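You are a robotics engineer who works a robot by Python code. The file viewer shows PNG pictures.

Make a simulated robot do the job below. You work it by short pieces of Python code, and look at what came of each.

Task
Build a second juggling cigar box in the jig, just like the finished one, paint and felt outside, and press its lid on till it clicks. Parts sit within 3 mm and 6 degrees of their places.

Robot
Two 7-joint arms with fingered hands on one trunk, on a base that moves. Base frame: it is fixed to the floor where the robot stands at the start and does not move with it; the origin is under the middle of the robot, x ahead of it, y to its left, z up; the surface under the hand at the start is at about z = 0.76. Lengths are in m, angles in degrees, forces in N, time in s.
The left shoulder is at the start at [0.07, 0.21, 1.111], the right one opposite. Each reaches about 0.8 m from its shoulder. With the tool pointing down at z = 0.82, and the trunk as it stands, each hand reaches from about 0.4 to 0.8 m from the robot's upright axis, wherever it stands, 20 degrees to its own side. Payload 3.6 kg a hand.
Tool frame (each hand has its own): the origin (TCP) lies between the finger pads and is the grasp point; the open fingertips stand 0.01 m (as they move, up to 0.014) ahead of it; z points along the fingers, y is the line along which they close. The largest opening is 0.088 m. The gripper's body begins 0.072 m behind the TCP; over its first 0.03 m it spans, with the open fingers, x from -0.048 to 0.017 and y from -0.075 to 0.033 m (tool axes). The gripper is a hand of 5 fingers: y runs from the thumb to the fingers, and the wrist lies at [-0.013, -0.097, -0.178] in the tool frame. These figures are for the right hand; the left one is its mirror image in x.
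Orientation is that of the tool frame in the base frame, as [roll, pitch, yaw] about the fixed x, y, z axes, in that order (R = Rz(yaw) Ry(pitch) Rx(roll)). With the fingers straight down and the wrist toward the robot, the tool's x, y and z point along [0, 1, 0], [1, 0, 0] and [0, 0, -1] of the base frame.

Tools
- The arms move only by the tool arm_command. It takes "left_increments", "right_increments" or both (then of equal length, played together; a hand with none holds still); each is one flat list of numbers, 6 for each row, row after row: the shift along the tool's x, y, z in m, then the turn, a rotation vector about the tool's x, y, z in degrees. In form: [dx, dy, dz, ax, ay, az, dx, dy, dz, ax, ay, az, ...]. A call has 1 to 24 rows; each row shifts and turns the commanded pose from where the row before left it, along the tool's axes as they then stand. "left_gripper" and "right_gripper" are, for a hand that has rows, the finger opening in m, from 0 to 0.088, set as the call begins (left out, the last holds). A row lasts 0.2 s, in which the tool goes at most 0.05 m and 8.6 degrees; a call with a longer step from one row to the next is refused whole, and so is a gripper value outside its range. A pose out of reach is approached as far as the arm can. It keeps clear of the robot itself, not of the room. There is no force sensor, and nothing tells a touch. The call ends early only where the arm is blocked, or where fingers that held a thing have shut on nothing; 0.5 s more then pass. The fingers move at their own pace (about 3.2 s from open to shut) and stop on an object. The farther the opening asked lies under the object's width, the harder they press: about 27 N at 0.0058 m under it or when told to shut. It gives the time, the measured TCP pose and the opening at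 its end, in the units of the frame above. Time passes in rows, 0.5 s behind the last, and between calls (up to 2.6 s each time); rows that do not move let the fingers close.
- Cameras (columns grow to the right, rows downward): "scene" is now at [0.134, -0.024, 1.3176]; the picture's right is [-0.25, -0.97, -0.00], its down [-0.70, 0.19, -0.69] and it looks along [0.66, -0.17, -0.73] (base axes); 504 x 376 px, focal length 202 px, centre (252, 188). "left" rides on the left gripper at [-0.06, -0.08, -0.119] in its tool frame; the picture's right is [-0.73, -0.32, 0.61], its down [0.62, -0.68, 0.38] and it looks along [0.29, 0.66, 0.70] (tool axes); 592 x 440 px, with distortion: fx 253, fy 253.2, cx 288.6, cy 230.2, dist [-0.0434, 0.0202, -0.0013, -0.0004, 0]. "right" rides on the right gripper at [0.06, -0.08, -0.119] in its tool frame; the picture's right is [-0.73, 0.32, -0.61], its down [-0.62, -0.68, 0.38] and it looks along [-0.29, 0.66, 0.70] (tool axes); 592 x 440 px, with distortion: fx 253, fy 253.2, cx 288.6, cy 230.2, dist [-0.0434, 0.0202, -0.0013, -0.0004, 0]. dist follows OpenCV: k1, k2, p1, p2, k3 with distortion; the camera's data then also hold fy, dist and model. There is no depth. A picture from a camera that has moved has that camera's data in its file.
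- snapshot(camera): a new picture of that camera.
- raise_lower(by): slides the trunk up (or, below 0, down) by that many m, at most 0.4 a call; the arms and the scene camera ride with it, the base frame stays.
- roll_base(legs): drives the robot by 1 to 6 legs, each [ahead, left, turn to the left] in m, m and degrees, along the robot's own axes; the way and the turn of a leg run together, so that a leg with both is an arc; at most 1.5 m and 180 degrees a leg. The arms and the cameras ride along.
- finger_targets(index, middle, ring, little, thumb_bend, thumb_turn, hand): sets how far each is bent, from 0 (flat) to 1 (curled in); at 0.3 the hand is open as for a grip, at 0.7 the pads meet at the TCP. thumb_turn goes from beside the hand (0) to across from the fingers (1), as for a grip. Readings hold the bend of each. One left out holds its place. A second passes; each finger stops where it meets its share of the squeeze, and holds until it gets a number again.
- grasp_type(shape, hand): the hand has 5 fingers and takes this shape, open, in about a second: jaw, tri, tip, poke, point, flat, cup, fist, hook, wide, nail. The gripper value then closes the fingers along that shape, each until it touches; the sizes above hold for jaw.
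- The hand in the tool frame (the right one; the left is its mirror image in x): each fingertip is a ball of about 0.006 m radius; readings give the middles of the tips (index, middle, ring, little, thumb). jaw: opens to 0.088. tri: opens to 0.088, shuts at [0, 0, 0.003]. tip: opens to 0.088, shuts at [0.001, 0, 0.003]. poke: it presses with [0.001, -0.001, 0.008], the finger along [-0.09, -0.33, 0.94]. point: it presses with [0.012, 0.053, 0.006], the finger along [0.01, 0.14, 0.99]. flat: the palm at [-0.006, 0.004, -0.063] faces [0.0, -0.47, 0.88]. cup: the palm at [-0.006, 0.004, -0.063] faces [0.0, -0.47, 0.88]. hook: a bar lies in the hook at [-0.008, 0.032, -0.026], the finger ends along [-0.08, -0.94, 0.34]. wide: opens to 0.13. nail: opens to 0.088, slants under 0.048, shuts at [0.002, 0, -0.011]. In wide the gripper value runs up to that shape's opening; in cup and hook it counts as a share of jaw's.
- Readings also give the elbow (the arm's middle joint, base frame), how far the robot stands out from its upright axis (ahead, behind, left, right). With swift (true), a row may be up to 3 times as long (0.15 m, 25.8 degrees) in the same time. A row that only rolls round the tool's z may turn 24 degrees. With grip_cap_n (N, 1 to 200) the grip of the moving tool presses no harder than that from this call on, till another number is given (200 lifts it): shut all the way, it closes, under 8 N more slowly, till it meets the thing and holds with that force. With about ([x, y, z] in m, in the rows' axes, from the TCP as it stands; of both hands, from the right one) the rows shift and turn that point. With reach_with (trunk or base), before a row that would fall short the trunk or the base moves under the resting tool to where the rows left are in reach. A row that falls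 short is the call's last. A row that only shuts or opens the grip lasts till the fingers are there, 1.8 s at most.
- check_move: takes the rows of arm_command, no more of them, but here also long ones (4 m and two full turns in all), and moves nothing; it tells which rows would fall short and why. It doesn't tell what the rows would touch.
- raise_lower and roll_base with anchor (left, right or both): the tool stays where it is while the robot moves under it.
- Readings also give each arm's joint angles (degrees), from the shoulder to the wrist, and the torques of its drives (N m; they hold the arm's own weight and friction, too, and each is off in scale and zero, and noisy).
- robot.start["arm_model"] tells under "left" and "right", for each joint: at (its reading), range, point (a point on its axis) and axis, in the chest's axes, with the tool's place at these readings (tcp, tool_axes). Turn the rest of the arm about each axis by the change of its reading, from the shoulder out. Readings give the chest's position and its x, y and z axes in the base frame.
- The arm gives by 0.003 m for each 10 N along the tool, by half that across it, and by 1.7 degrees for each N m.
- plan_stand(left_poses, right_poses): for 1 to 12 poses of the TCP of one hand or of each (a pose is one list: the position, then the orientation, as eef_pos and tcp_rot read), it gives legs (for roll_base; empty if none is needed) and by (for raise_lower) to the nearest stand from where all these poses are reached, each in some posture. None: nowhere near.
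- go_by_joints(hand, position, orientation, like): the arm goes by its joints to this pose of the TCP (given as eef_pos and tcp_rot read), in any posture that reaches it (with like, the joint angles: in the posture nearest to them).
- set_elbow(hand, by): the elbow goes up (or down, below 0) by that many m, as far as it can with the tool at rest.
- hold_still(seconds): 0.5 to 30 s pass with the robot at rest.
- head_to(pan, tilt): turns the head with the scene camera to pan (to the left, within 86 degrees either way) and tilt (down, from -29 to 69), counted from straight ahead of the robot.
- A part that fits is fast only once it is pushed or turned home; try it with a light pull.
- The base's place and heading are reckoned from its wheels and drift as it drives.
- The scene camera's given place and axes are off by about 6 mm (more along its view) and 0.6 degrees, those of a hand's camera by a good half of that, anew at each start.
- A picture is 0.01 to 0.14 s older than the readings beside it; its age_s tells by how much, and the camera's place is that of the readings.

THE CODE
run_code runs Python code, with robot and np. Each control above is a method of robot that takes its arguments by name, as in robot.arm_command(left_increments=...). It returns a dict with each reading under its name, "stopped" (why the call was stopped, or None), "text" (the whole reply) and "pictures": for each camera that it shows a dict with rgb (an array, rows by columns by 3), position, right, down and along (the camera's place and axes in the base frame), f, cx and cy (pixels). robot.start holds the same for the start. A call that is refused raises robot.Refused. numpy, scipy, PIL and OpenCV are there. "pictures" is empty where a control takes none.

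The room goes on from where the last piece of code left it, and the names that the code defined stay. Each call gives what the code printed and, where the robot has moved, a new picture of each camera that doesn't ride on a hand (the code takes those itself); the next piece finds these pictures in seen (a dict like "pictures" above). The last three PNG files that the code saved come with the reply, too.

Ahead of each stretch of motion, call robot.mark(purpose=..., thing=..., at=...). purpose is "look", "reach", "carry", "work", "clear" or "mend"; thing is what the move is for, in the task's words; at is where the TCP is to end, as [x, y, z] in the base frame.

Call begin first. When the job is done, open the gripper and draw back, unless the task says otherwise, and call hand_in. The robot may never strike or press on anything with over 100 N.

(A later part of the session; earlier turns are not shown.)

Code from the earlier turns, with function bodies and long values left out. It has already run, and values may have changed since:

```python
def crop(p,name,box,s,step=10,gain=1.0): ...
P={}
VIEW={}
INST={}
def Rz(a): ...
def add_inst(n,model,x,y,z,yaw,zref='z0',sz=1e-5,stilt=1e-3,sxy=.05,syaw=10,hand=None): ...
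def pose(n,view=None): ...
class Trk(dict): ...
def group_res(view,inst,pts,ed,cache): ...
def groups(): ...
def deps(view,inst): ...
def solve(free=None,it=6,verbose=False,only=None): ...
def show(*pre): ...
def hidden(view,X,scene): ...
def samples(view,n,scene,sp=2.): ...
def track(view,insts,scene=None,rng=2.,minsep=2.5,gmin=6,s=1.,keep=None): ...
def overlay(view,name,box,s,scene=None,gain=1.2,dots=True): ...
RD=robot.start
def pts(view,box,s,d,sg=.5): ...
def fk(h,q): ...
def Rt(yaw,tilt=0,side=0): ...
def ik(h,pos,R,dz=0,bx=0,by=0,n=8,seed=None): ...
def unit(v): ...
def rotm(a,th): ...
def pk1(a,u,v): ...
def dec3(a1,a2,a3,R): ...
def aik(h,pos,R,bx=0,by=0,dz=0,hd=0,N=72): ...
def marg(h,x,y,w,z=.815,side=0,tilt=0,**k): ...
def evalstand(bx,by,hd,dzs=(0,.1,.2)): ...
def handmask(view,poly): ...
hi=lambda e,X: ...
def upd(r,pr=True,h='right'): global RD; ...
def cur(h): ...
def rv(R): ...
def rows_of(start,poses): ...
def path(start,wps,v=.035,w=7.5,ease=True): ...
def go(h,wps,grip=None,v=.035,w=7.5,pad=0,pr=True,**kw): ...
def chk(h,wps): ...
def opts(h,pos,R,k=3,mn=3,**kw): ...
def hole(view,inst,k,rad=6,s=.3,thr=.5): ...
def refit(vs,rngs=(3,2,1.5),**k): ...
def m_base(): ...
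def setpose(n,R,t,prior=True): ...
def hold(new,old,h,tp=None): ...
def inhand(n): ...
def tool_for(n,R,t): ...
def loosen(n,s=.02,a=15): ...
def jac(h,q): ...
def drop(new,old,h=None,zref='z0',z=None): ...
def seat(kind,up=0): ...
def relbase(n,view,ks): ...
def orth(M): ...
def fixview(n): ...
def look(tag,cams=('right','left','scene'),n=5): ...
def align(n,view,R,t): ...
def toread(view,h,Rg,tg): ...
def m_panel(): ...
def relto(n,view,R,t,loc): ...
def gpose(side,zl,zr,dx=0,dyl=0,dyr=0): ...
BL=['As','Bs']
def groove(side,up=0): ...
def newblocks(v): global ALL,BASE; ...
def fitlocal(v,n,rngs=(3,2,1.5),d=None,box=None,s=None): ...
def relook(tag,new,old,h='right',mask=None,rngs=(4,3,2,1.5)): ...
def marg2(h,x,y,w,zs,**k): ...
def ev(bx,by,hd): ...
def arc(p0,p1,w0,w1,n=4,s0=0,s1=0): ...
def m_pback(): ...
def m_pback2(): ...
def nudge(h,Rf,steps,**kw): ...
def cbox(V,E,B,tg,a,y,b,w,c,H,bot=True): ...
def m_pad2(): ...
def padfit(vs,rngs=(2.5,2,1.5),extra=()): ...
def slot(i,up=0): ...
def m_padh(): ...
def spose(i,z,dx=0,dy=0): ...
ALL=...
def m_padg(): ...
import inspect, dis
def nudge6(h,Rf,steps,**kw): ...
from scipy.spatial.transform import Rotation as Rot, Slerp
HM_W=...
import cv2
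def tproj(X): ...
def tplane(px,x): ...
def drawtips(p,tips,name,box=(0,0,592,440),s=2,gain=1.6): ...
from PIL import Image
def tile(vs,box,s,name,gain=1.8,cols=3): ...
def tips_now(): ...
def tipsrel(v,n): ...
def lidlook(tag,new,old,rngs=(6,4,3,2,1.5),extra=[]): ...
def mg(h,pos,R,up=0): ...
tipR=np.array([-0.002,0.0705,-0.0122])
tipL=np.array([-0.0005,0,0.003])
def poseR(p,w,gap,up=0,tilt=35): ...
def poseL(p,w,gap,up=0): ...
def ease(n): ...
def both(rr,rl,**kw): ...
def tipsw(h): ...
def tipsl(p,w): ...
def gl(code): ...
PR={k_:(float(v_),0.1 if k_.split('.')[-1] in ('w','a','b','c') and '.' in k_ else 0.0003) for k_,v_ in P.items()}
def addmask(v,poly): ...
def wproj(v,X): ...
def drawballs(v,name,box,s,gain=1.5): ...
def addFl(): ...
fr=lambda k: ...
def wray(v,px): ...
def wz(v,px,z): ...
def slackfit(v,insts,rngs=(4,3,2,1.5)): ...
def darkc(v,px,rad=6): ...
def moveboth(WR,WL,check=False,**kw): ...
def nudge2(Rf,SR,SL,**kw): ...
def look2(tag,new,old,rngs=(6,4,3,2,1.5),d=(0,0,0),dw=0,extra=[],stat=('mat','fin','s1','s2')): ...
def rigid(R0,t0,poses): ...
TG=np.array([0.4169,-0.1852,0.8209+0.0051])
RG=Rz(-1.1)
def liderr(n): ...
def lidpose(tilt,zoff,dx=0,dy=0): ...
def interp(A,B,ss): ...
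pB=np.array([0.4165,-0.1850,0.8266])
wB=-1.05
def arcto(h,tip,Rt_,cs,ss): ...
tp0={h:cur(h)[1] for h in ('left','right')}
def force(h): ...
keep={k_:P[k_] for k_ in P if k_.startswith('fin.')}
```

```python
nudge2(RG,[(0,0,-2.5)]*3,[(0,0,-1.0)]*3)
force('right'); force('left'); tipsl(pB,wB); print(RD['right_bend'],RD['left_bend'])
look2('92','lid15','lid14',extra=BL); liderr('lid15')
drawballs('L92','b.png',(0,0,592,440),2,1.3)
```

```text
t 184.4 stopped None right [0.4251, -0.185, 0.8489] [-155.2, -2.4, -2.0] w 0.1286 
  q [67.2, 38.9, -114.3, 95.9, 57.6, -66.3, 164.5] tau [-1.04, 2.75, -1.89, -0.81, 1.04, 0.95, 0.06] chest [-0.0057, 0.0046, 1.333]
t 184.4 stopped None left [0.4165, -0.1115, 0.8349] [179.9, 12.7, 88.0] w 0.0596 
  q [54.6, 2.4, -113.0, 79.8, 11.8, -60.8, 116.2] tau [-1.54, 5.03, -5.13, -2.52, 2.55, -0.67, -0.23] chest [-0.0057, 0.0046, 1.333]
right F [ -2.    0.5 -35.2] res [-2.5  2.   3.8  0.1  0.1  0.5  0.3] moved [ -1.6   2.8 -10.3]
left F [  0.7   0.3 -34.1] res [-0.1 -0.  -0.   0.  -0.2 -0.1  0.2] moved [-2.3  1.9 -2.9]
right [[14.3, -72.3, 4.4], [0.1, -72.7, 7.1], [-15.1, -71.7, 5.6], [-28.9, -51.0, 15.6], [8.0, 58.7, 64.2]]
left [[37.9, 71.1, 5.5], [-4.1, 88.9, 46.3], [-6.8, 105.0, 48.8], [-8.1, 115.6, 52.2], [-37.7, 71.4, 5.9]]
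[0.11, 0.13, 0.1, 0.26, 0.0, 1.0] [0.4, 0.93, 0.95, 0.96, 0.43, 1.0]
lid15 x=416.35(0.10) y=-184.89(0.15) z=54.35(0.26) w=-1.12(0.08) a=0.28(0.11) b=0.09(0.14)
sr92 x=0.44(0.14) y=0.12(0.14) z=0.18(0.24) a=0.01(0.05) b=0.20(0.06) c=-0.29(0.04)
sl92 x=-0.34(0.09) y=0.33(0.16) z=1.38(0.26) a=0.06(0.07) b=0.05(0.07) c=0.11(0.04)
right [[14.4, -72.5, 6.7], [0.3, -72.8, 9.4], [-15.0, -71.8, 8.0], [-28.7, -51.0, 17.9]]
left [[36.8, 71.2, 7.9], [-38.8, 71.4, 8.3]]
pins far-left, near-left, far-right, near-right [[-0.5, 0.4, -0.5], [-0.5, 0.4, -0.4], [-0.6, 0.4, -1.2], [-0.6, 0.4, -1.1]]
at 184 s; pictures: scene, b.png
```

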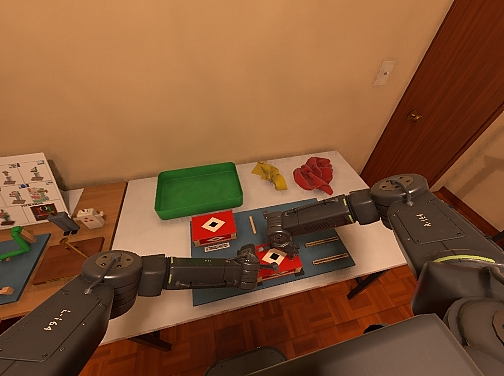

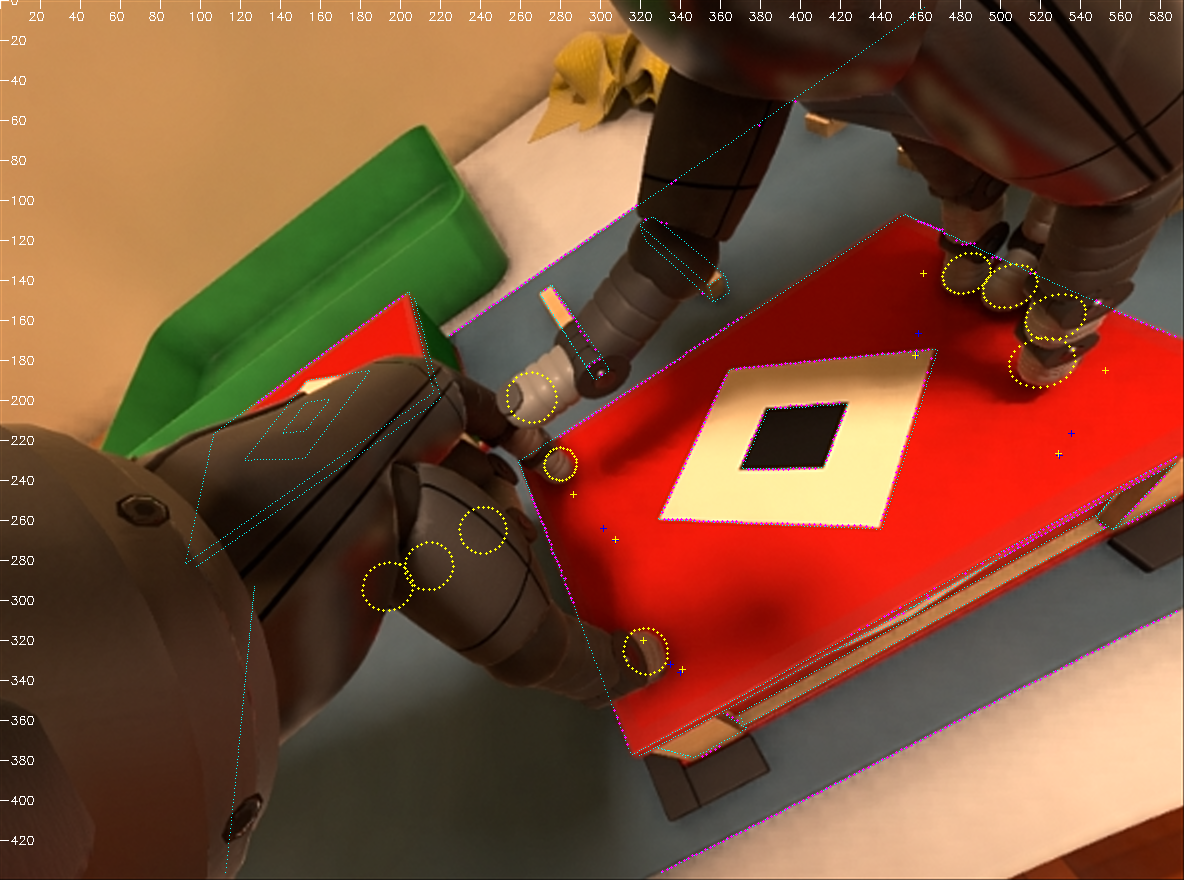

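```python
pB=np.array([0.4165,-0.1848,0.8262])
C={'right':(VIEW['R89']['read']['right'][0],tp0['right']+np.array([0,0,-0.0225])),'left':(VIEW['L89']['read']['left'][0],tp0['left']+np.array([0,0,-0.0182]))}
def arcfrom(h,tip,Rt_,cs,ss):
    R_,t_=C[h]; sl_=Slerp([0,1],Rot.from_matrix(np.array([R_,Rt_]))); out=[]
    print(h,np.round(Rz(wB).T@(t_+R_@tip-pB)*1000,1))
    for c_,s in zip(cs,ss):
        R=sl_(s).as_matrix(); out.append((R,pB+Rz(wB)@np.array(c_)/1000-R@tip))
    return out
ss=(0,0,0,0.3,0.6,0.9,1,1)
WR=arcfrom('right',tipR,Rt(wB-90,27,2),[(7,-71.5,-5),(7,-71.5,5),(7,-73,13),(6.5,-82,15),(6,-92,14),(6,-97.5,8),(6,-97,1),(6,-95,-2)],ss)
WL=arcfrom('left',tipL,Rt(wB,0,-16),[(1,71,-3),(1,71,5),(1,73,13),(0.5,82,15),(0,92,14),(0,98,8),(0,97.5,1),(0,95.5,-2.3)],ss)
robot.mark(purpose='reach',thing='lid',at=[float(x) for x in WR[-1][1]])
both(rows_of(C['right'],WR),rows_of(C['left'],WL)); tipsl(pB,wB)
look2('93','lid16','lid15',extra=BL); liderr('lid16')
drawballs('L93','b.png',(0,0,592,440),2,1.3)
```

```text
right [  7.8 -70.5 -12.6]
left [ 1.  70.3 -9.4]
t 186.9 stopped None right [0.4228, -0.2116, 0.8462] [-152.5, -1.7, -1.7] w 0.128 
  q [67.4, 43.7, -115.4, 97.3, 57.8, -61.8, 161.3] tau [15.98, 1.35, 3.5, 0.9, -0.21, -0.1, -0.01] chest [0.0035, -0.0005, 1.3359]
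t 186.9 stopped None left [0.4165, -0.0874, 0.8265] [179.8, 15.6, 88.5] w 0.0636 
  q [54.4, 8.2, -114.4, 84.9, 6.9, -58.6, 121.4] tau [9.94, -2.68, 4.54, 2.2, -0.27, -0.04, 0.09] chest [0.0035, -0.0005, 1.3359]
right [[12.6, -97.3, -0.4], [-1.0, -96.9, 0.6], [-16.6, -97.8, 0.2], [-30.4, -77.8, 11.3], [6.3, 29.8, 64.6]]
left [[35.2, 96.2, -1.6], [-4.7, 114.6, 37.4], [-7.6, 130.8, 39.1], [-9.0, 141.6, 42.0], [-40.3, 97.0, -2.6]]
lid16 x=415.52(0.10) y=-185.44(0.14) z=55.03(0.26) w=-1.06(0.06) a=0.61(0.09) b=0.93(0.15)
sr93 x=-0.12(0.13) y=-0.53(0.14) z=-0.80(0.21) a=0.08(0.05) b=0.14(0.07) c=-0.07(0.04)
sl93 x=-0.90(0.08) y=0.28(0.15) z=1.34(0.26) a=0.13(0.04) b=0.05(0.06) c=0.04(0.04)
right [[13.7, -97.6, -0.3], [0.0, -97.1, 0.5], [-15.6, -98.1, -0.1], [-29.5, -77.9, 10.6]]
left [[35.2, 96.7, -0.2], [-40.3, 97.4, -2.3]]
pins far-left, near-left, far-right, near-right [[-1.6, -0.1, 0.2], [-1.6, -0.2, 1.2], [-1.6, -0.1, -1.4], [-1.5, -0.1, -0.4]]
at 187 s; pictures: scene, b.png
```

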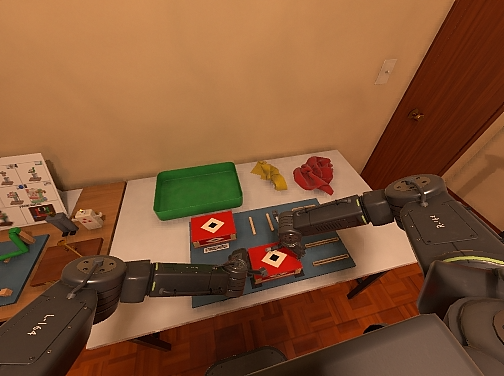

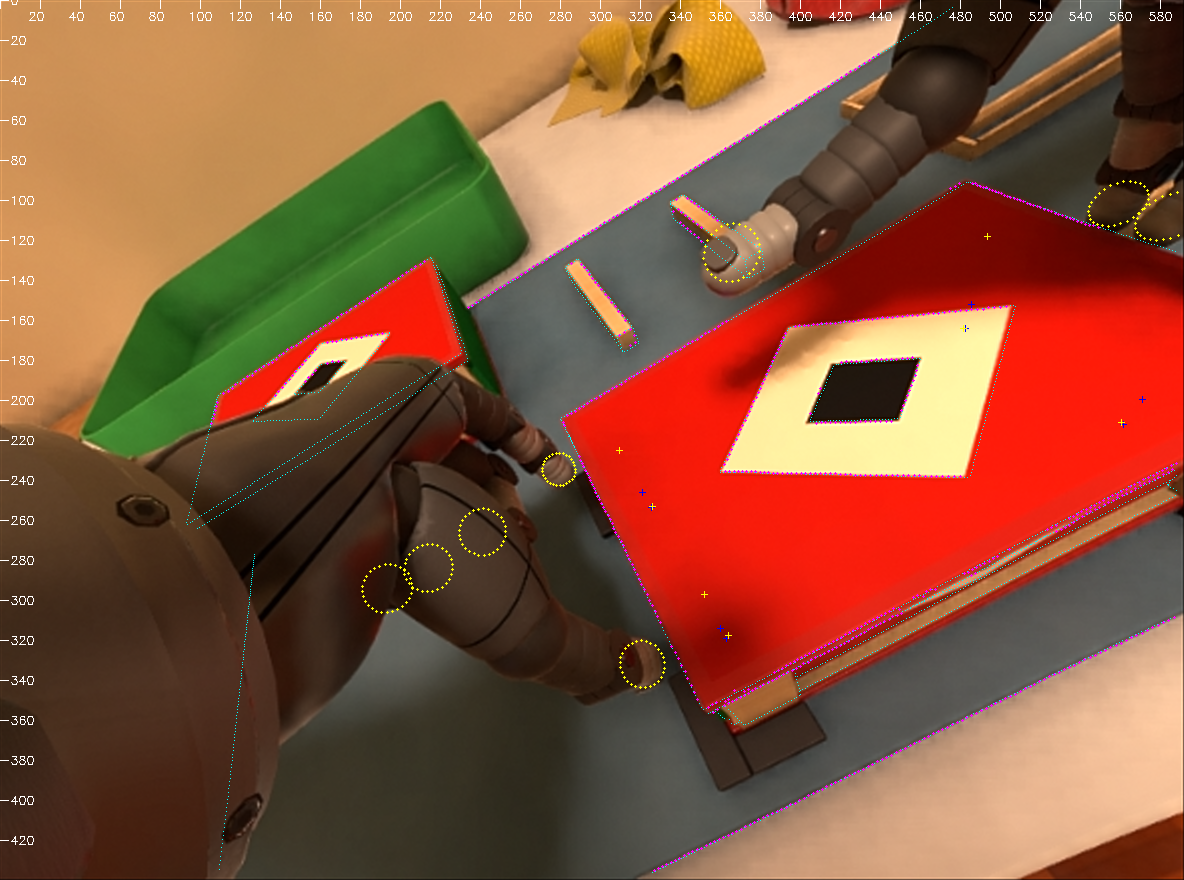

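```python
robot.mark(purpose='work',thing='lid',at=[0.4228,-0.203,0.849])
nudge2(RG,[(0,1.5,-2.2),(0,2.5,-0.4),(0,2.5,0),(0,2.3,0)],[(1,-1.5,-1.3),(0.5,-2.5,-0.2),(0,-2.3,0),(0,-2.0,0)])
look2('94','lid17','lid16',extra=[]); liderr('lid17')
nudge2(RG,[(0,0,1.5)]*3,[(0,0,1.5)]*3)
look2('95','lid18','lid17',d=(0,0,0.003),extra=[]); liderr('lid18')
def pair(tags,cam_,box,s,name,gain=1.6):
    ims=[]
    for t_ in tags:
        v=cam_+t_; sc=VIEW[v]['scene']; VIEW[v]['scene']=[n for n in sc if n in ('base2','mat') or n in BL or n.startswith('lid')]
        overlay(v,'t.png',box,s,gain=gain,dots=False); VIEW[v]['scene']=sc; ims.append(np.array(Image.open('t.png').convert('RGB')))
    Image.fromarray(np.hstack(ims)).save(name)
pair(('94','95'),'L',(320,320,430,410),6,'a.png')
pair(('94','95'),'S',(240,240,312,295),10,'b.png',1.3)
pair(('94','95'),'L',(482,215,592,305),6,'c.png')
```

```text
t 188.3 stopped None right [0.4239, -0.2043, 0.8418] [-152.7, -1.7, -1.7] w 0.1303 
  q [66.9, 42.3, -115.1, 96.7, 57.5, -62.4, 162.2] tau [15.88, -0.83, 4.28, 1.92, 0.31, 0.54, -0.02] chest [0.0034, -0.0008, 1.3359]
t 188.3 stopped None left [0.418, -0.0924, 0.826] [179.8, 15.5, 88.6] w 0.0636 
  q [54.0, 7.0, -114.1, 83.3, 7.2, -58.4, 121.0] tau [10.29, -4.86, 5.58, 2.87, -0.52, 0.57, 0.13] chest [0.0034, -0.0008, 1.3359]
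lid17 x=414.32(0.10) y=-185.66(0.14) z=55.94(0.27) w=-0.82(0.06) a=1.29(0.09) b=1.01(0.16)
sr94 x=-0.91(0.13) y=-0.36(0.13) z=0.50(0.21) a=0.17(0.05) b=-0.02(0.07) c=0.05(0.03)
sl94 x=-0.91(0.08) y=-1.36(0.15) z=0.04(0.25) a=0.14(0.04) b=0.11(0.06) c=0.11(0.04)
right [[13.8, -91.8, -1.2], [-0.4, -92.8, -1.4], [-15.0, -92.4, -2.0], [-29.1, -69.8, 8.1]]
left [[37.9, 92.2, -4.9], [-36.7, 92.5, -5.5]]
pins far-left, near-left, far-right, near-right [[-3.2, -0.1, 1.9], [-3.1, -0.4, 3.0], [-2.5, -0.0, -1.4], [-2.5, -0.4, -0.3]]
t 189.6 stopped None right [0.4226, -0.203, 0.8457] [-152.6, -1.6, -1.8] w 0.1321 
  q [67.2, 42.7, -114.9, 97.6, 57.6, -62.8, 162.3] tau [17.57, 0.28, 4.46, 2.27, 0.08, 0.4, 0.0] chest [0.004, -0.0006, 1.3359]
t 189.6 stopped None left [0.4178, -0.094, 0.8295] [179.8, 15.5, 88.6] w 0.0603 
  q [54.3, 7.2, -113.8, 84.0, 7.6, -58.9, 120.6] tau [11.63, -4.93, 5.95, 3.52, -0.66, 0.77, 0.26] chest [0.004, -0.0006, 1.3359]
lid18 x=414.30(0.11) y=-186.89(0.14) z=58.48(0.25) w=-1.08(0.06) a=1.60(0.09) b=1.06(0.14)
sr95 x=-1.51(0.13) y=-1.16(0.14) z=0.86(0.20) a=0.18(0.05) b=-0.05(0.07) c=0.07(0.04)
sl95 x=0.00(0.08) y=-0.38(0.15) z=-0.18(0.25) a=0.14(0.04) b=0.06(0.06) c=0.09(0.04)
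right [[14.1, -92.1, -0.3], [-0.1, -91.8, -0.8], [-14.7, -92.4, -0.6], [-29.2, -67.7, 9.6]]
left [[37.7, 91.6, -5.0], [-36.4, 92.5, -4.5]]
pins far-left, near-left, far-right, near-right [[-2.8, -1.4, 4.8], [-2.8, -1.4, 6.0], [-2.8, -1.3, 0.7], [-2.8, -1.4, 1.9]]
at 190 s; pictures: scene, b.png, t.png, c.png
```

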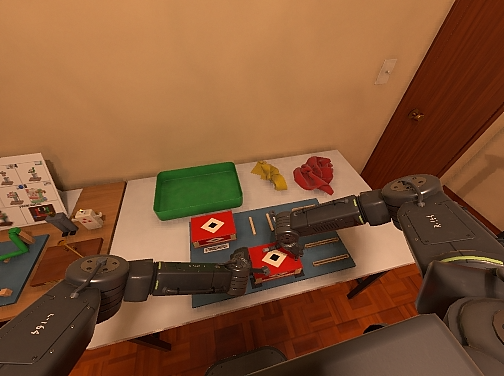

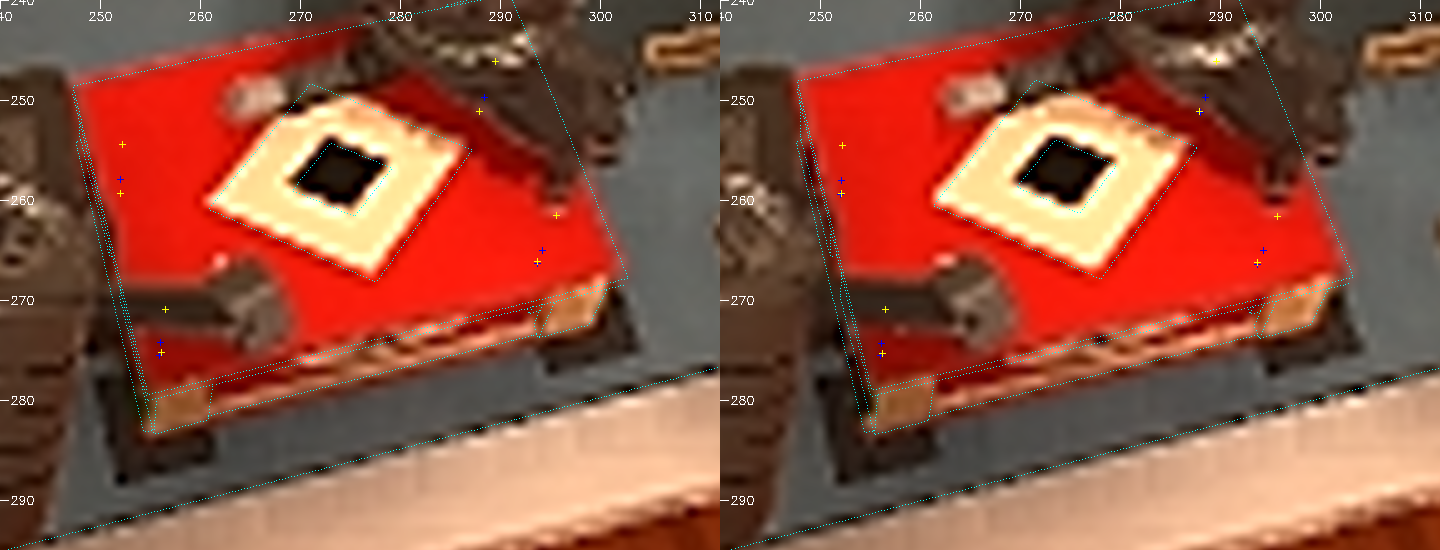

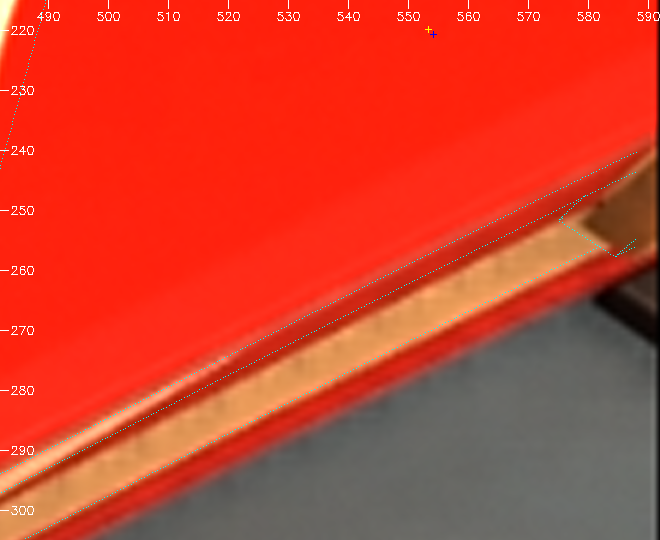

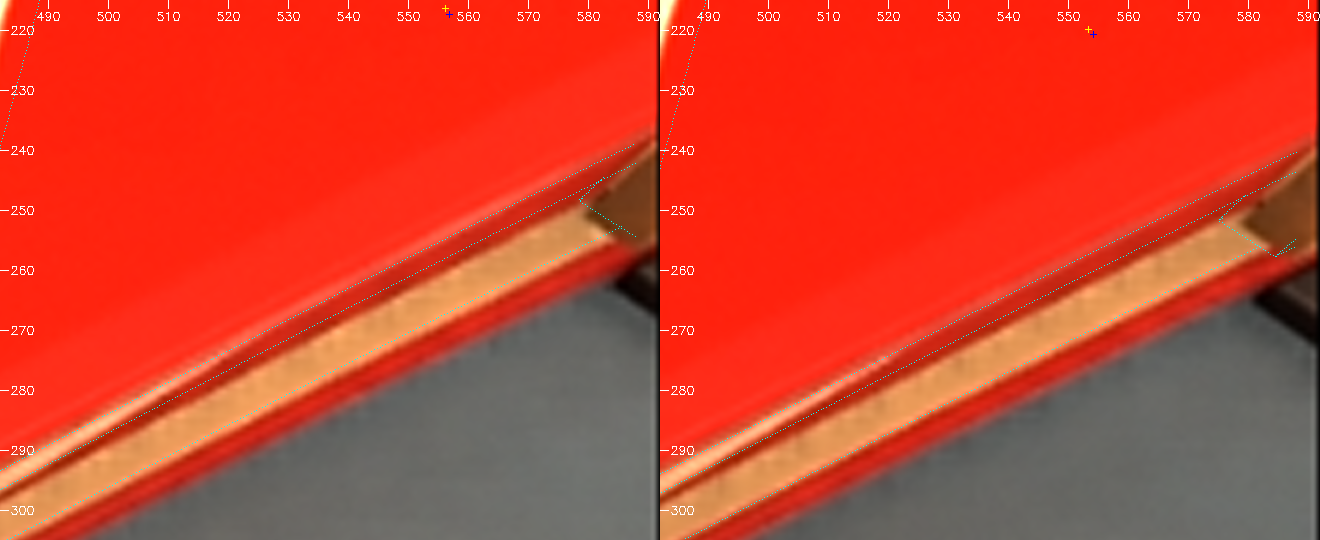

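View /tmp/does_not_matter.png

```text
The path /tmp/does_not_matter.png does not exist. Please provide a valid path.
```

```python
pair(('93','94','95'),'L',(335,335,425,410),5,'a.png')
R0_,t0_=pose('lid16')
pts3={'base corner top':np.array([0.4164,-0.1848,0.7776])+Rz(-1.05)@np.array([-0.0575,0.0878,0]),'block bottom inner':pose('BsR71')[1]+pose('BsR71')[0]@np.array([0.0576,0.0101,0]),'block bottom outer':pose('BsR71')[1]+pose('BsR71')[0]@np.array([0.0576,-0.0101,0])}
ims=[]
for tag,n in (('93','lid16'),('95','lid18')):
    v='L'+tag; box=(340,335,415,385); s=10
    crop(VIEW[v],'t.png',box,s,gain=1.6); im=np.array(Image.open('t.png').convert('RGB')).copy(); R_,t_=pose(n)
    for k_,X in pts3.items():
        a=wproj(v,X)[0]; b=wproj(v,t_+R_@R0_.T@(X-t0_))[0]; print(tag,k_,np.round(a,1),np.round(b,1))
        cv2.circle(im,(int((a[0]-box[0]+.5)*s),int((a[1]-box[1]+.5)*s)),3,(0,255,255),-1); cv2.circle(im,(int((b[0]-box[0]+.5)*s),int((b[1]-box[1]+.5)*s)),3,(255,255,255),-1)
    ims.append(im)
Image.fromarray(np.vstack(ims)).save('b.png')
```

```text
93 base corner top [365.  366.5] [365.  366.5]
93 block bottom inner [400.2 347.4] [400.2 347.4]
93 block bottom outer [372.  362.4] [372.  362.4]
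95 base corner top [357.3 374.8] [357.8 375.6]
95 block bottom inner [392.3 355.9] [393.9 356.3]
95 block bottom outer [364.3 370.7] [364.9 371.4]
at 190 s; pictures: a.png, t.png, b.png
```

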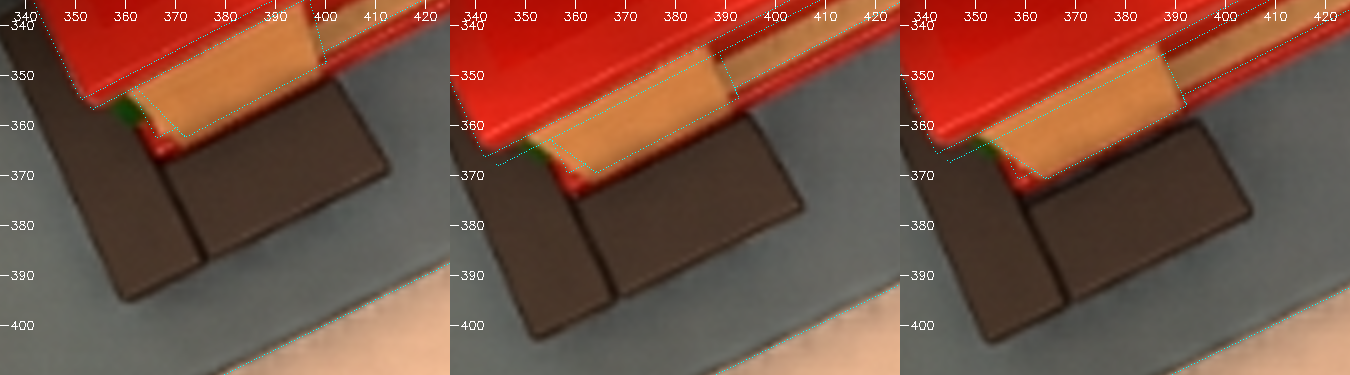

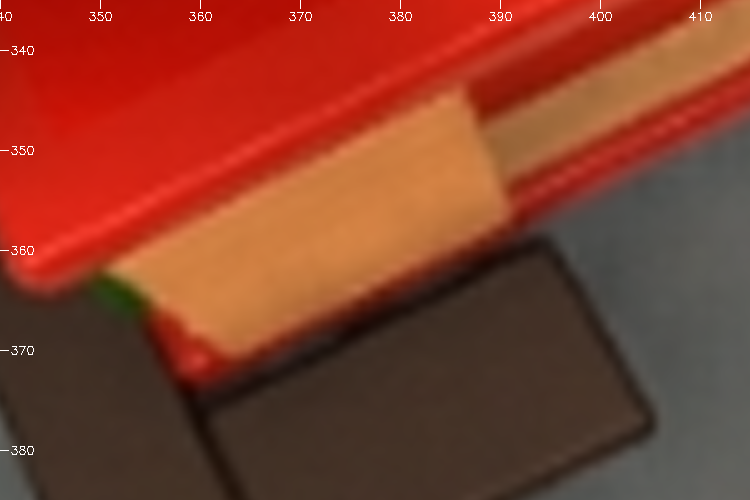

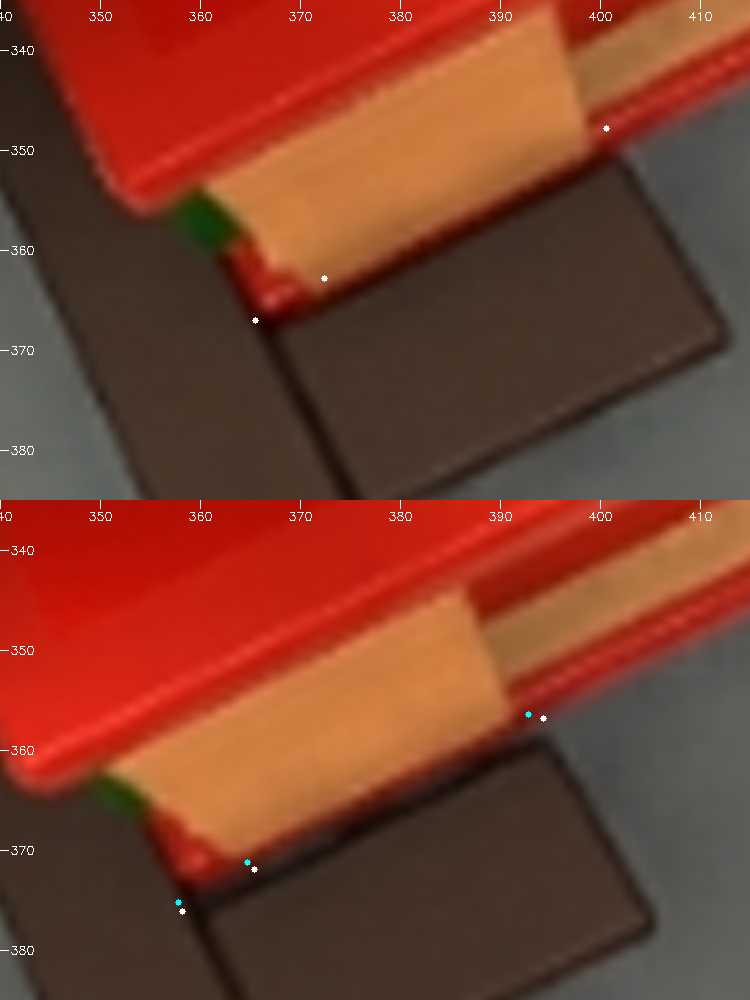

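```python
from scipy.ndimage import map_coordinates as mc
from scipy.optimize import least_squares as lsq
def shift(va,vb,poly,dirn=None):
    A_=VIEW[va]['f32'].astype(float); B_=VIEW[vb]['f32'].astype(float)
    m=np.zeros(A_.shape[:2],np.uint8); cv2.fillPoly(m,[np.array(poly,np.int32)],1); yy,xx=np.nonzero(m); a=A_[yy,xx]
    def res(p):
        d=p[:2] if dirn is None else p[0]*np.array(dirn)
        b=np.stack([mc(B_[...,k],[yy+d[1],xx+d[0]],order=3,mode='nearest') for k in range(3)],1); return np.r_[(b*(1+p[2])-a).ravel(),1e-3*p[1]]
    p=lsq(res,[0.01,0.01,0],diff_step=None,x_scale=[1,1,0.1]).x
    return np.round(p[:2] if dirn is None else p[0],2)
print('L lid corner',shift('L94','L95',[(336,355),(348,352),(348,366),(338,368)]))
print('L left block',shift('L94','L95',[(380,348),(392,344),(396,352),(386,357)]))
print('L base corner',shift('L94','L95',[(357,367),(365,366),(366,372),(358,373)]))
print('L left jig',shift('L94','L95',[(395,368),(412,368),(412,384),(395,386)]))
print('L right block foot',shift('L94','L95',[(572,248),(584,244),(586,254),(574,258)]))
print('L right jig',shift('L94','L95',[(580,264),(586,261),(590,268),(586,270)]))
n_=(0.45,0.89)
print('L lid edge',shift('L94','L95',[(470,293),(510,274),(513,281),(473,300)],n_),'panel foot',shift('L94','L95',[(530,271),(560,257),(562,262),(532,276)],n_),'base edge',shift('L94','L95',[(530,283),(560,268),(564,277),(534,292)],n_),'mat edge',shift('L94','L95',[(530,330),(560,316),(570,336),(540,350)],n_))
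n_=(0.26,0.97)
print('S lid diamond',shift('S94','S95',[(268,253),(286,253),(286,268),(272,268)]),'S base edge',shift('S94','S95',[(264,280),(290,274),(291,279),(265,285)],n_),'S mat edge',shift('S94','S95',[(264,286),(300,277),(302,284),(266,293)],n_),'S jig',shift('S94','S95',[(250,285),(264,283),(264,290),(250,291)]))
```

```text
L lid corner [ 0.55 -0.77]
L left block [ 0.   -0.34]
L base corner [ 0.27 -0.58]
L left jig [-0.18  1.19]
L right block foot [-0.59  1.44]
L right jig [-3.36  2.6 ]
L lid edge 0.56 panel foot 0.76 base edge 0.76 mat edge 0.49
S lid diamond [ 0.49 -0.29] S base edge -0.15 S mat edge 0.11 S jig [ 0.21 -0.07]
at 190 s; pictures: none, as the robot has not moved
```

```python
SR=[(0,0,-2),(0,0,-2),(0,0,-1),(0,-4,0),(0,-6,0),(0,-8,5),(0,-10,16),(0,-12,24),(0,-12,24),(0,-8,14)]
SL=[(0,0,-2.2),(0,0,-2.2),(0,0,-1.4),(0,4,0),(0,6,0),(-3,9,3),(-10,14,9),(-15,18,14),(-15,18,14),(-8,10,8)]
o={}
for h,S_ in (('right',SR),('left',SL)):
    R_,t_=cur(h); o[h]=[float(x) for d in S_ for x in list(R_.T@RG@np.array(d)/1000)+[0,0,0]]
c=robot.check_move(right_increments=o['right'],left_increments=o['left'])['text']; print(c[:300])
if c.startswith('every'):
    robot.mark(purpose='clear',thing='lid',at=[float(x) for x in cur('right')[1]+np.sum(SR,0)/1000])
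    both(o['right'],o['left'],left_gripper=0.088)
    look('96',('right','left','scene'))
    setpose('lidT',RG,TG+np.array([0,0,0.0005]))
    for v in ('R96','L96','S96'): VIEW[v]['scene']=ALL+['lidT']
    crop(VIEW['L96'],'a.png',(0,0,592,440),2,step=20,gain=1.2)
    crop(VIEW['R96'],'b.png',(0,0,592,440),2,step=20,gain=1.3)
    crop(VIEW['S96'],'c.png',(175,185,365,315),7,gain=1.2)
```

```text
every row is in reach
left fingertips at the last pose, as now bent (base frame): [[0.406, -0.016, 0.869], [0.366, 0.003, 0.908], [0.363, 0.018, 0.91], [0.362, 0.029, 0.913], [0.331, -0.014, 0.87]]
right fingertips at the last pose, as now bent (base frame): [[0.426, -0.337, 0.905], [0.412, -0.337, 
t 192.2 stopped None right [0.4205, -0.2622, 0.9239] [-152.6, -1.7, -1.7] w 0.1324 
  q [76.6, 57.6, -113.7, 109.6, 62.6, -67.9, 153.9] tau [15.66, 1.9, 3.89, 0.7, -0.16, -0.11, -0.03] chest [0.0033, -0.0004, 1.3358]
t 192.2 stopped None left [0.3696, -0.016, 0.8715] [179.8, 15.6, 88.5] w 0.0882 
  q [57.6, 23.3, -117.2, 109.4, 1.7, -68.2, 123.9] tau [9.92, -0.07, 4.63, 2.98, -0.21, -0.02, 0.06] chest [0.0033, -0.0004, 1.3358]
at 192 s; pictures: scene, a.png, b.png, c.png
```

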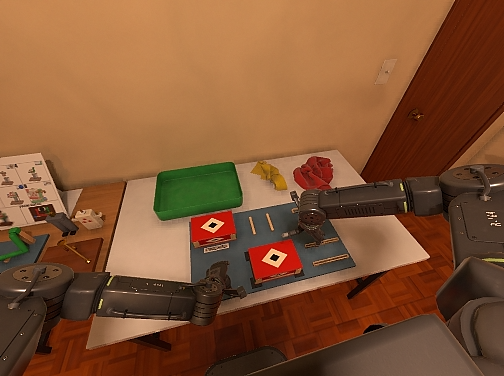

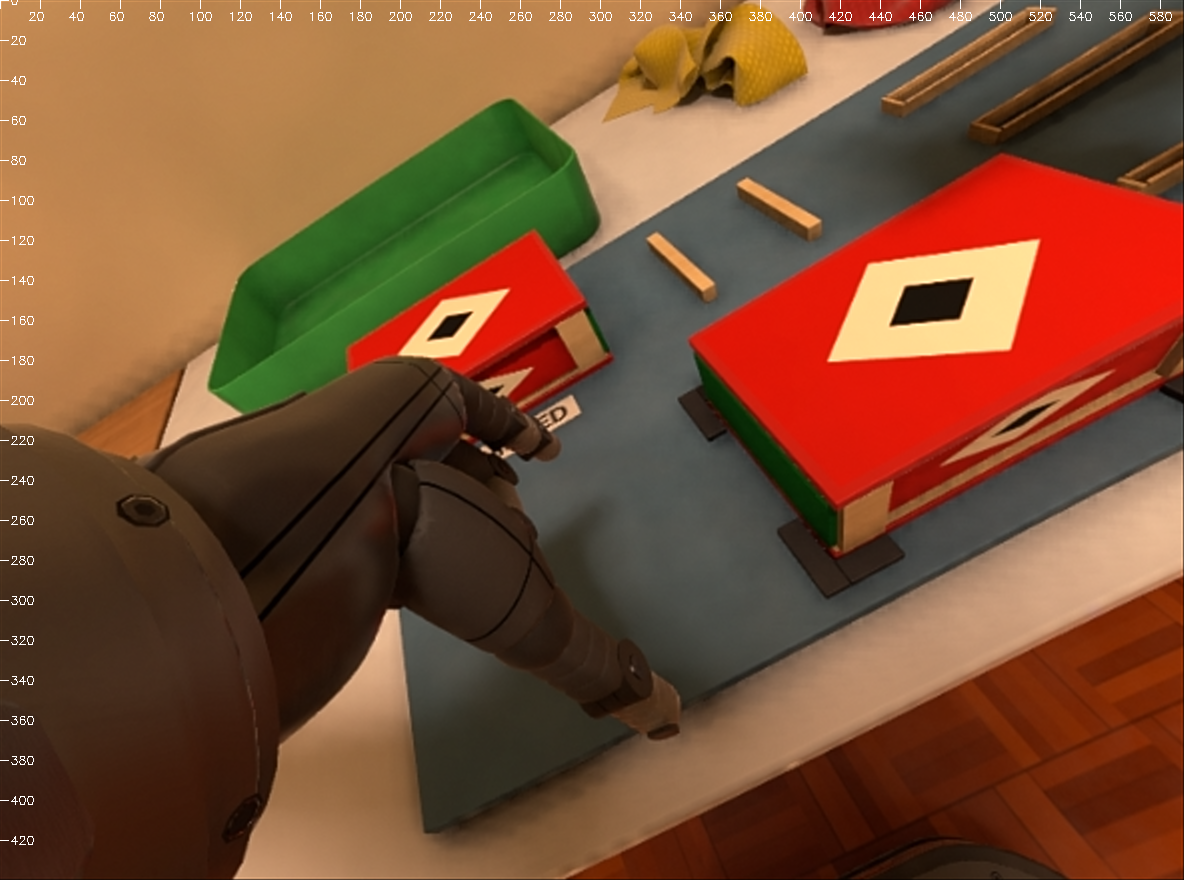

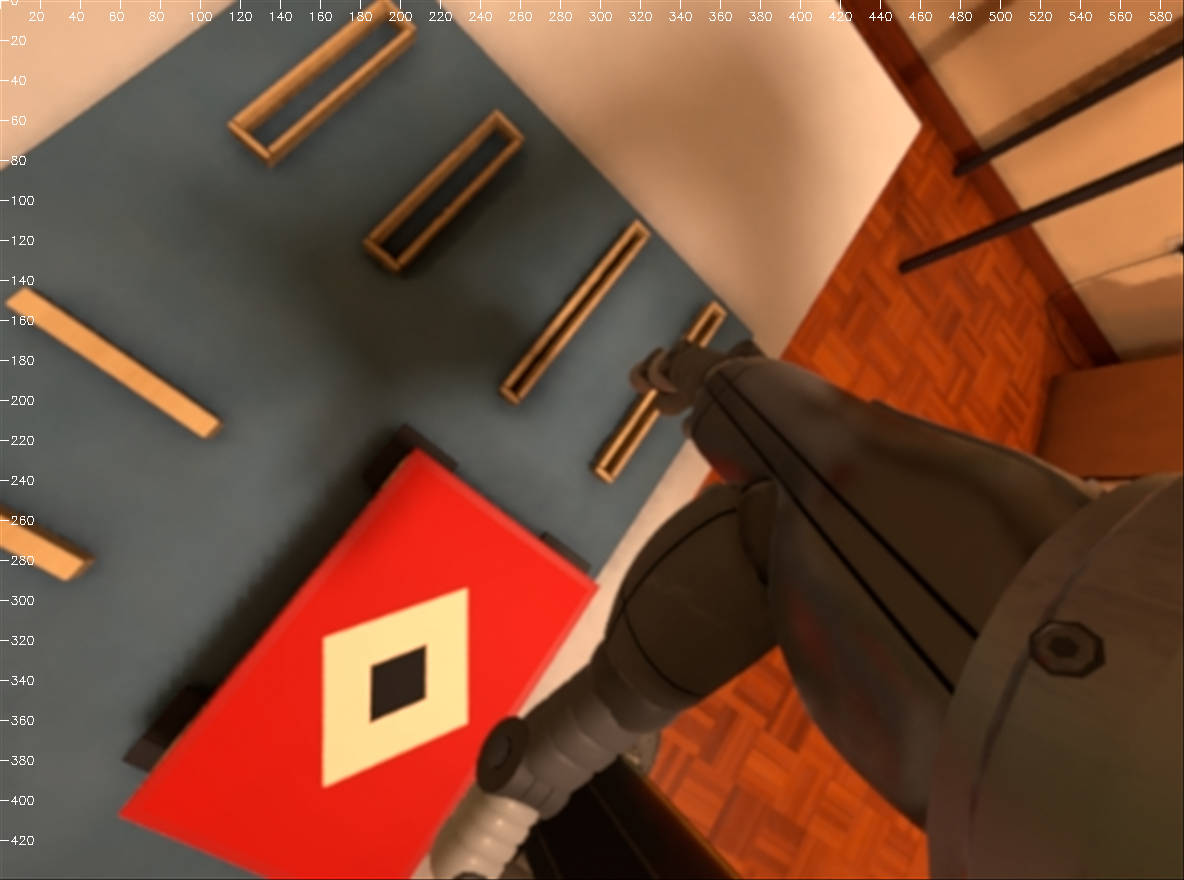

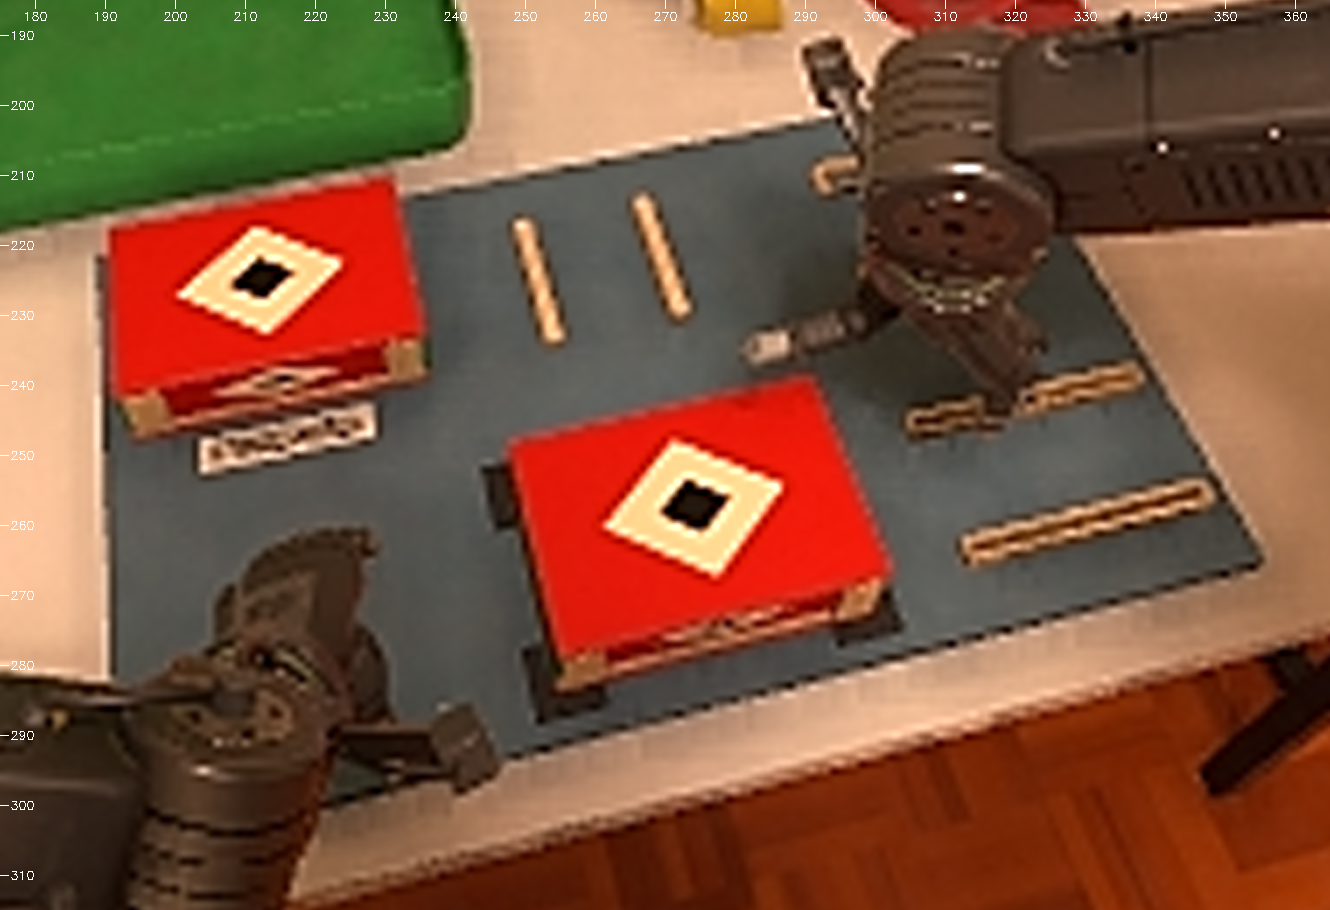

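```python
handmask('R96',HM_W); handmask('L96',[(0,205),(75,225),(150,192),(190,172),(225,175),(260,195),(286,220),(280,240),(265,245),(285,300),(330,320),(347,360),(330,378),(285,358),(200,310),(145,375),(135,440),(0,440)])
handmask('S96',[(278,240),(278,228),(296,222),(286,185),(504,150),(504,260),(335,222),(328,245),(310,246),(298,234)]); addmask('S96',[(100,275),(200,270),(215,255),(235,258),(235,282),(250,284),(250,302),(225,330),(100,330)])
add_inst('lidF',INST['lid']['model'],0,0,0,0); setpose('lidF',RG,TG+np.array([-0.0005,0,0.0005])); loosen('lidF',0.01,5)
vs=['R96','L96','S96']
for v in vs: VIEW[v]['scene']=ALL+['lidF']; VIEW[v]['insts']=['mat','fin','s1','s2','lidF']
pres=tuple(VIEW['R96']['st'][k_]+'.' for k_ in ('right','left','scene'))
for pre in pres:
    for a_ in 'xyz': PR[pre+a_]=(0,0.001)
    for a_ in 'abc': PR[pre+a_]=(0,0.2)
refit(vs,(5,3,2,1.5),free=lambda k:k.startswith(pres+('lidF.',)),only=lambda a,b:a in vs)
show('lidF','fin'); liderr('lidF')
overlay('L96','a.png',(330,130,592,310),5,gain=1.3,dots=False)
crop(VIEW['L96'],'b.png',(380,215,480,305),11,gain=1.5)
crop(VIEW['L96'],'c.png',(522,145,592,215),12,gain=1.8)
```

```text
lidF x=416.96(0.13) y=-185.45(0.18) z=56.19(0.25) w=-0.89(0.08) a=0.17(0.11) b=1.08(0.13)
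fin x=609.33(0.04) y=15.76(0.06) z=55.79(0.04) w=-1.16(0.04) a=0.00(0.00) b=0.00(0.00)
pins far-left, near-left, far-right, near-right [[-0.5, -0.1, 0.7], [-0.4, -0.3, 1.8], [0.1, -0.1, 0.2], [0.1, -0.3, 1.4]]
at 192 s; pictures: a.png, b.png, c.png
```

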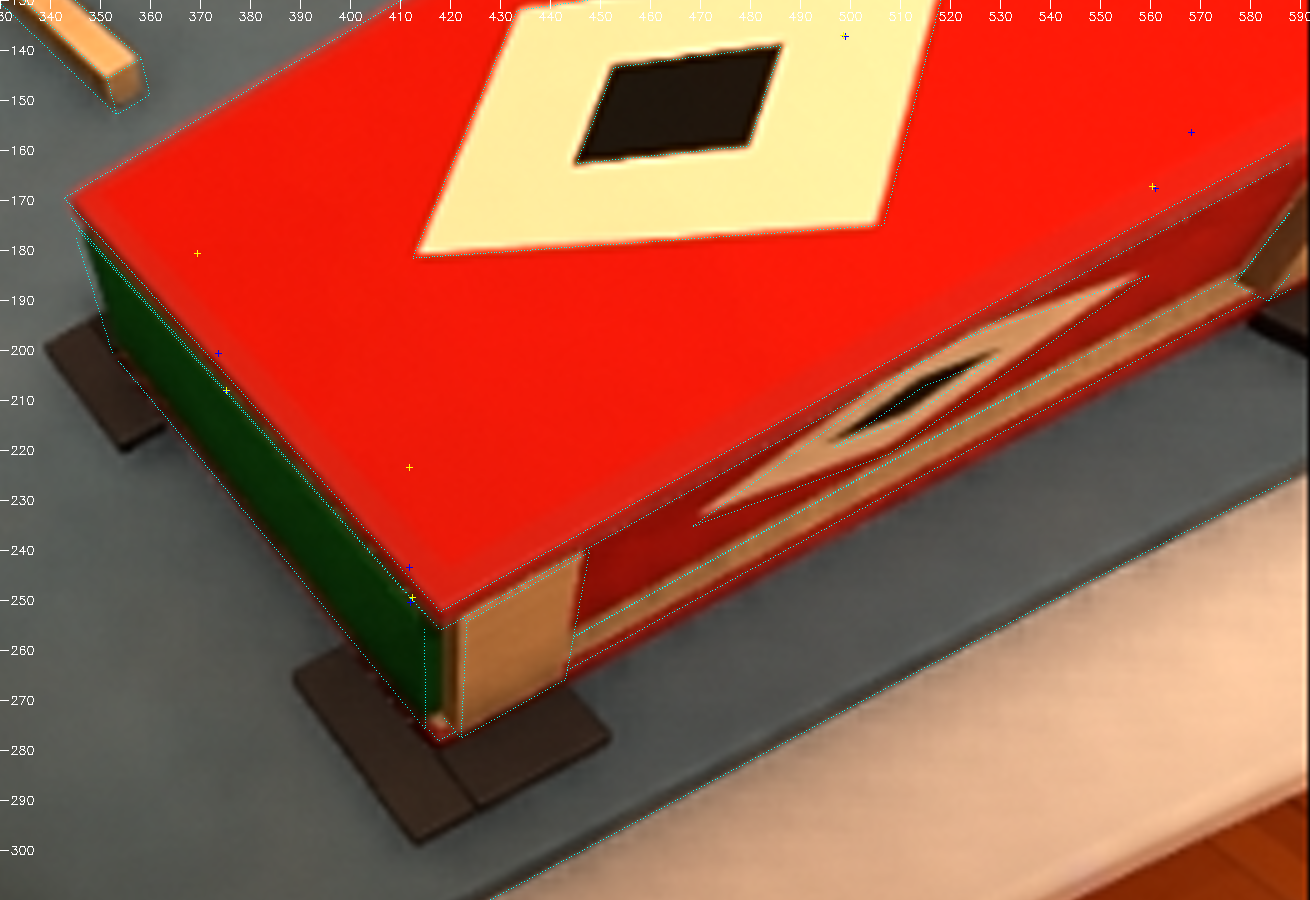

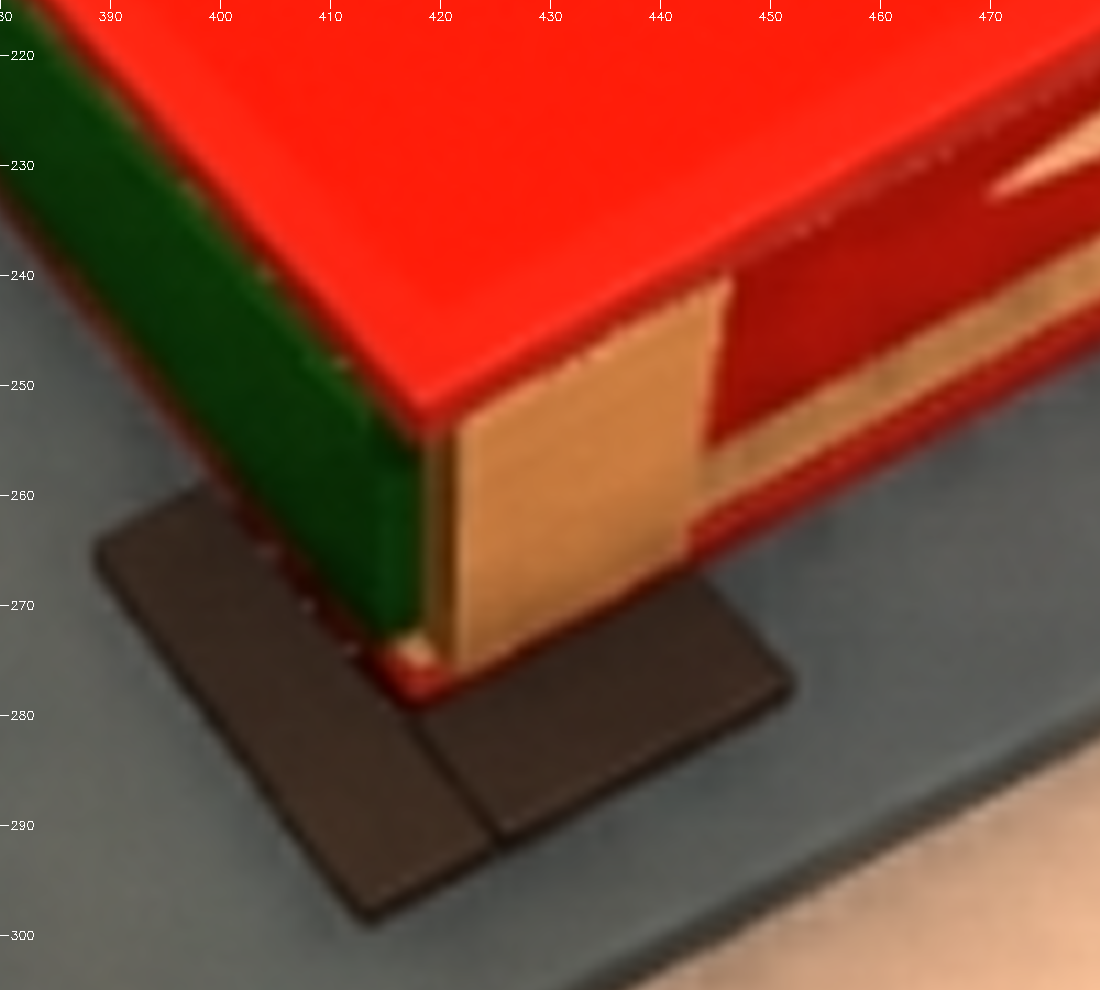

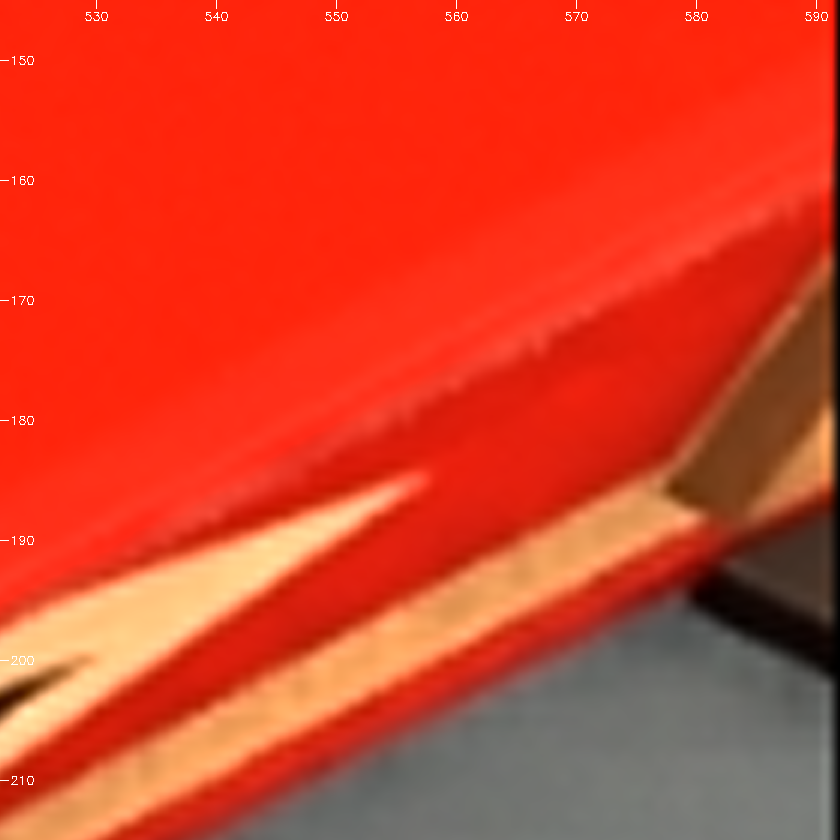

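Request:
hand_in()

```text
Handed in.
```

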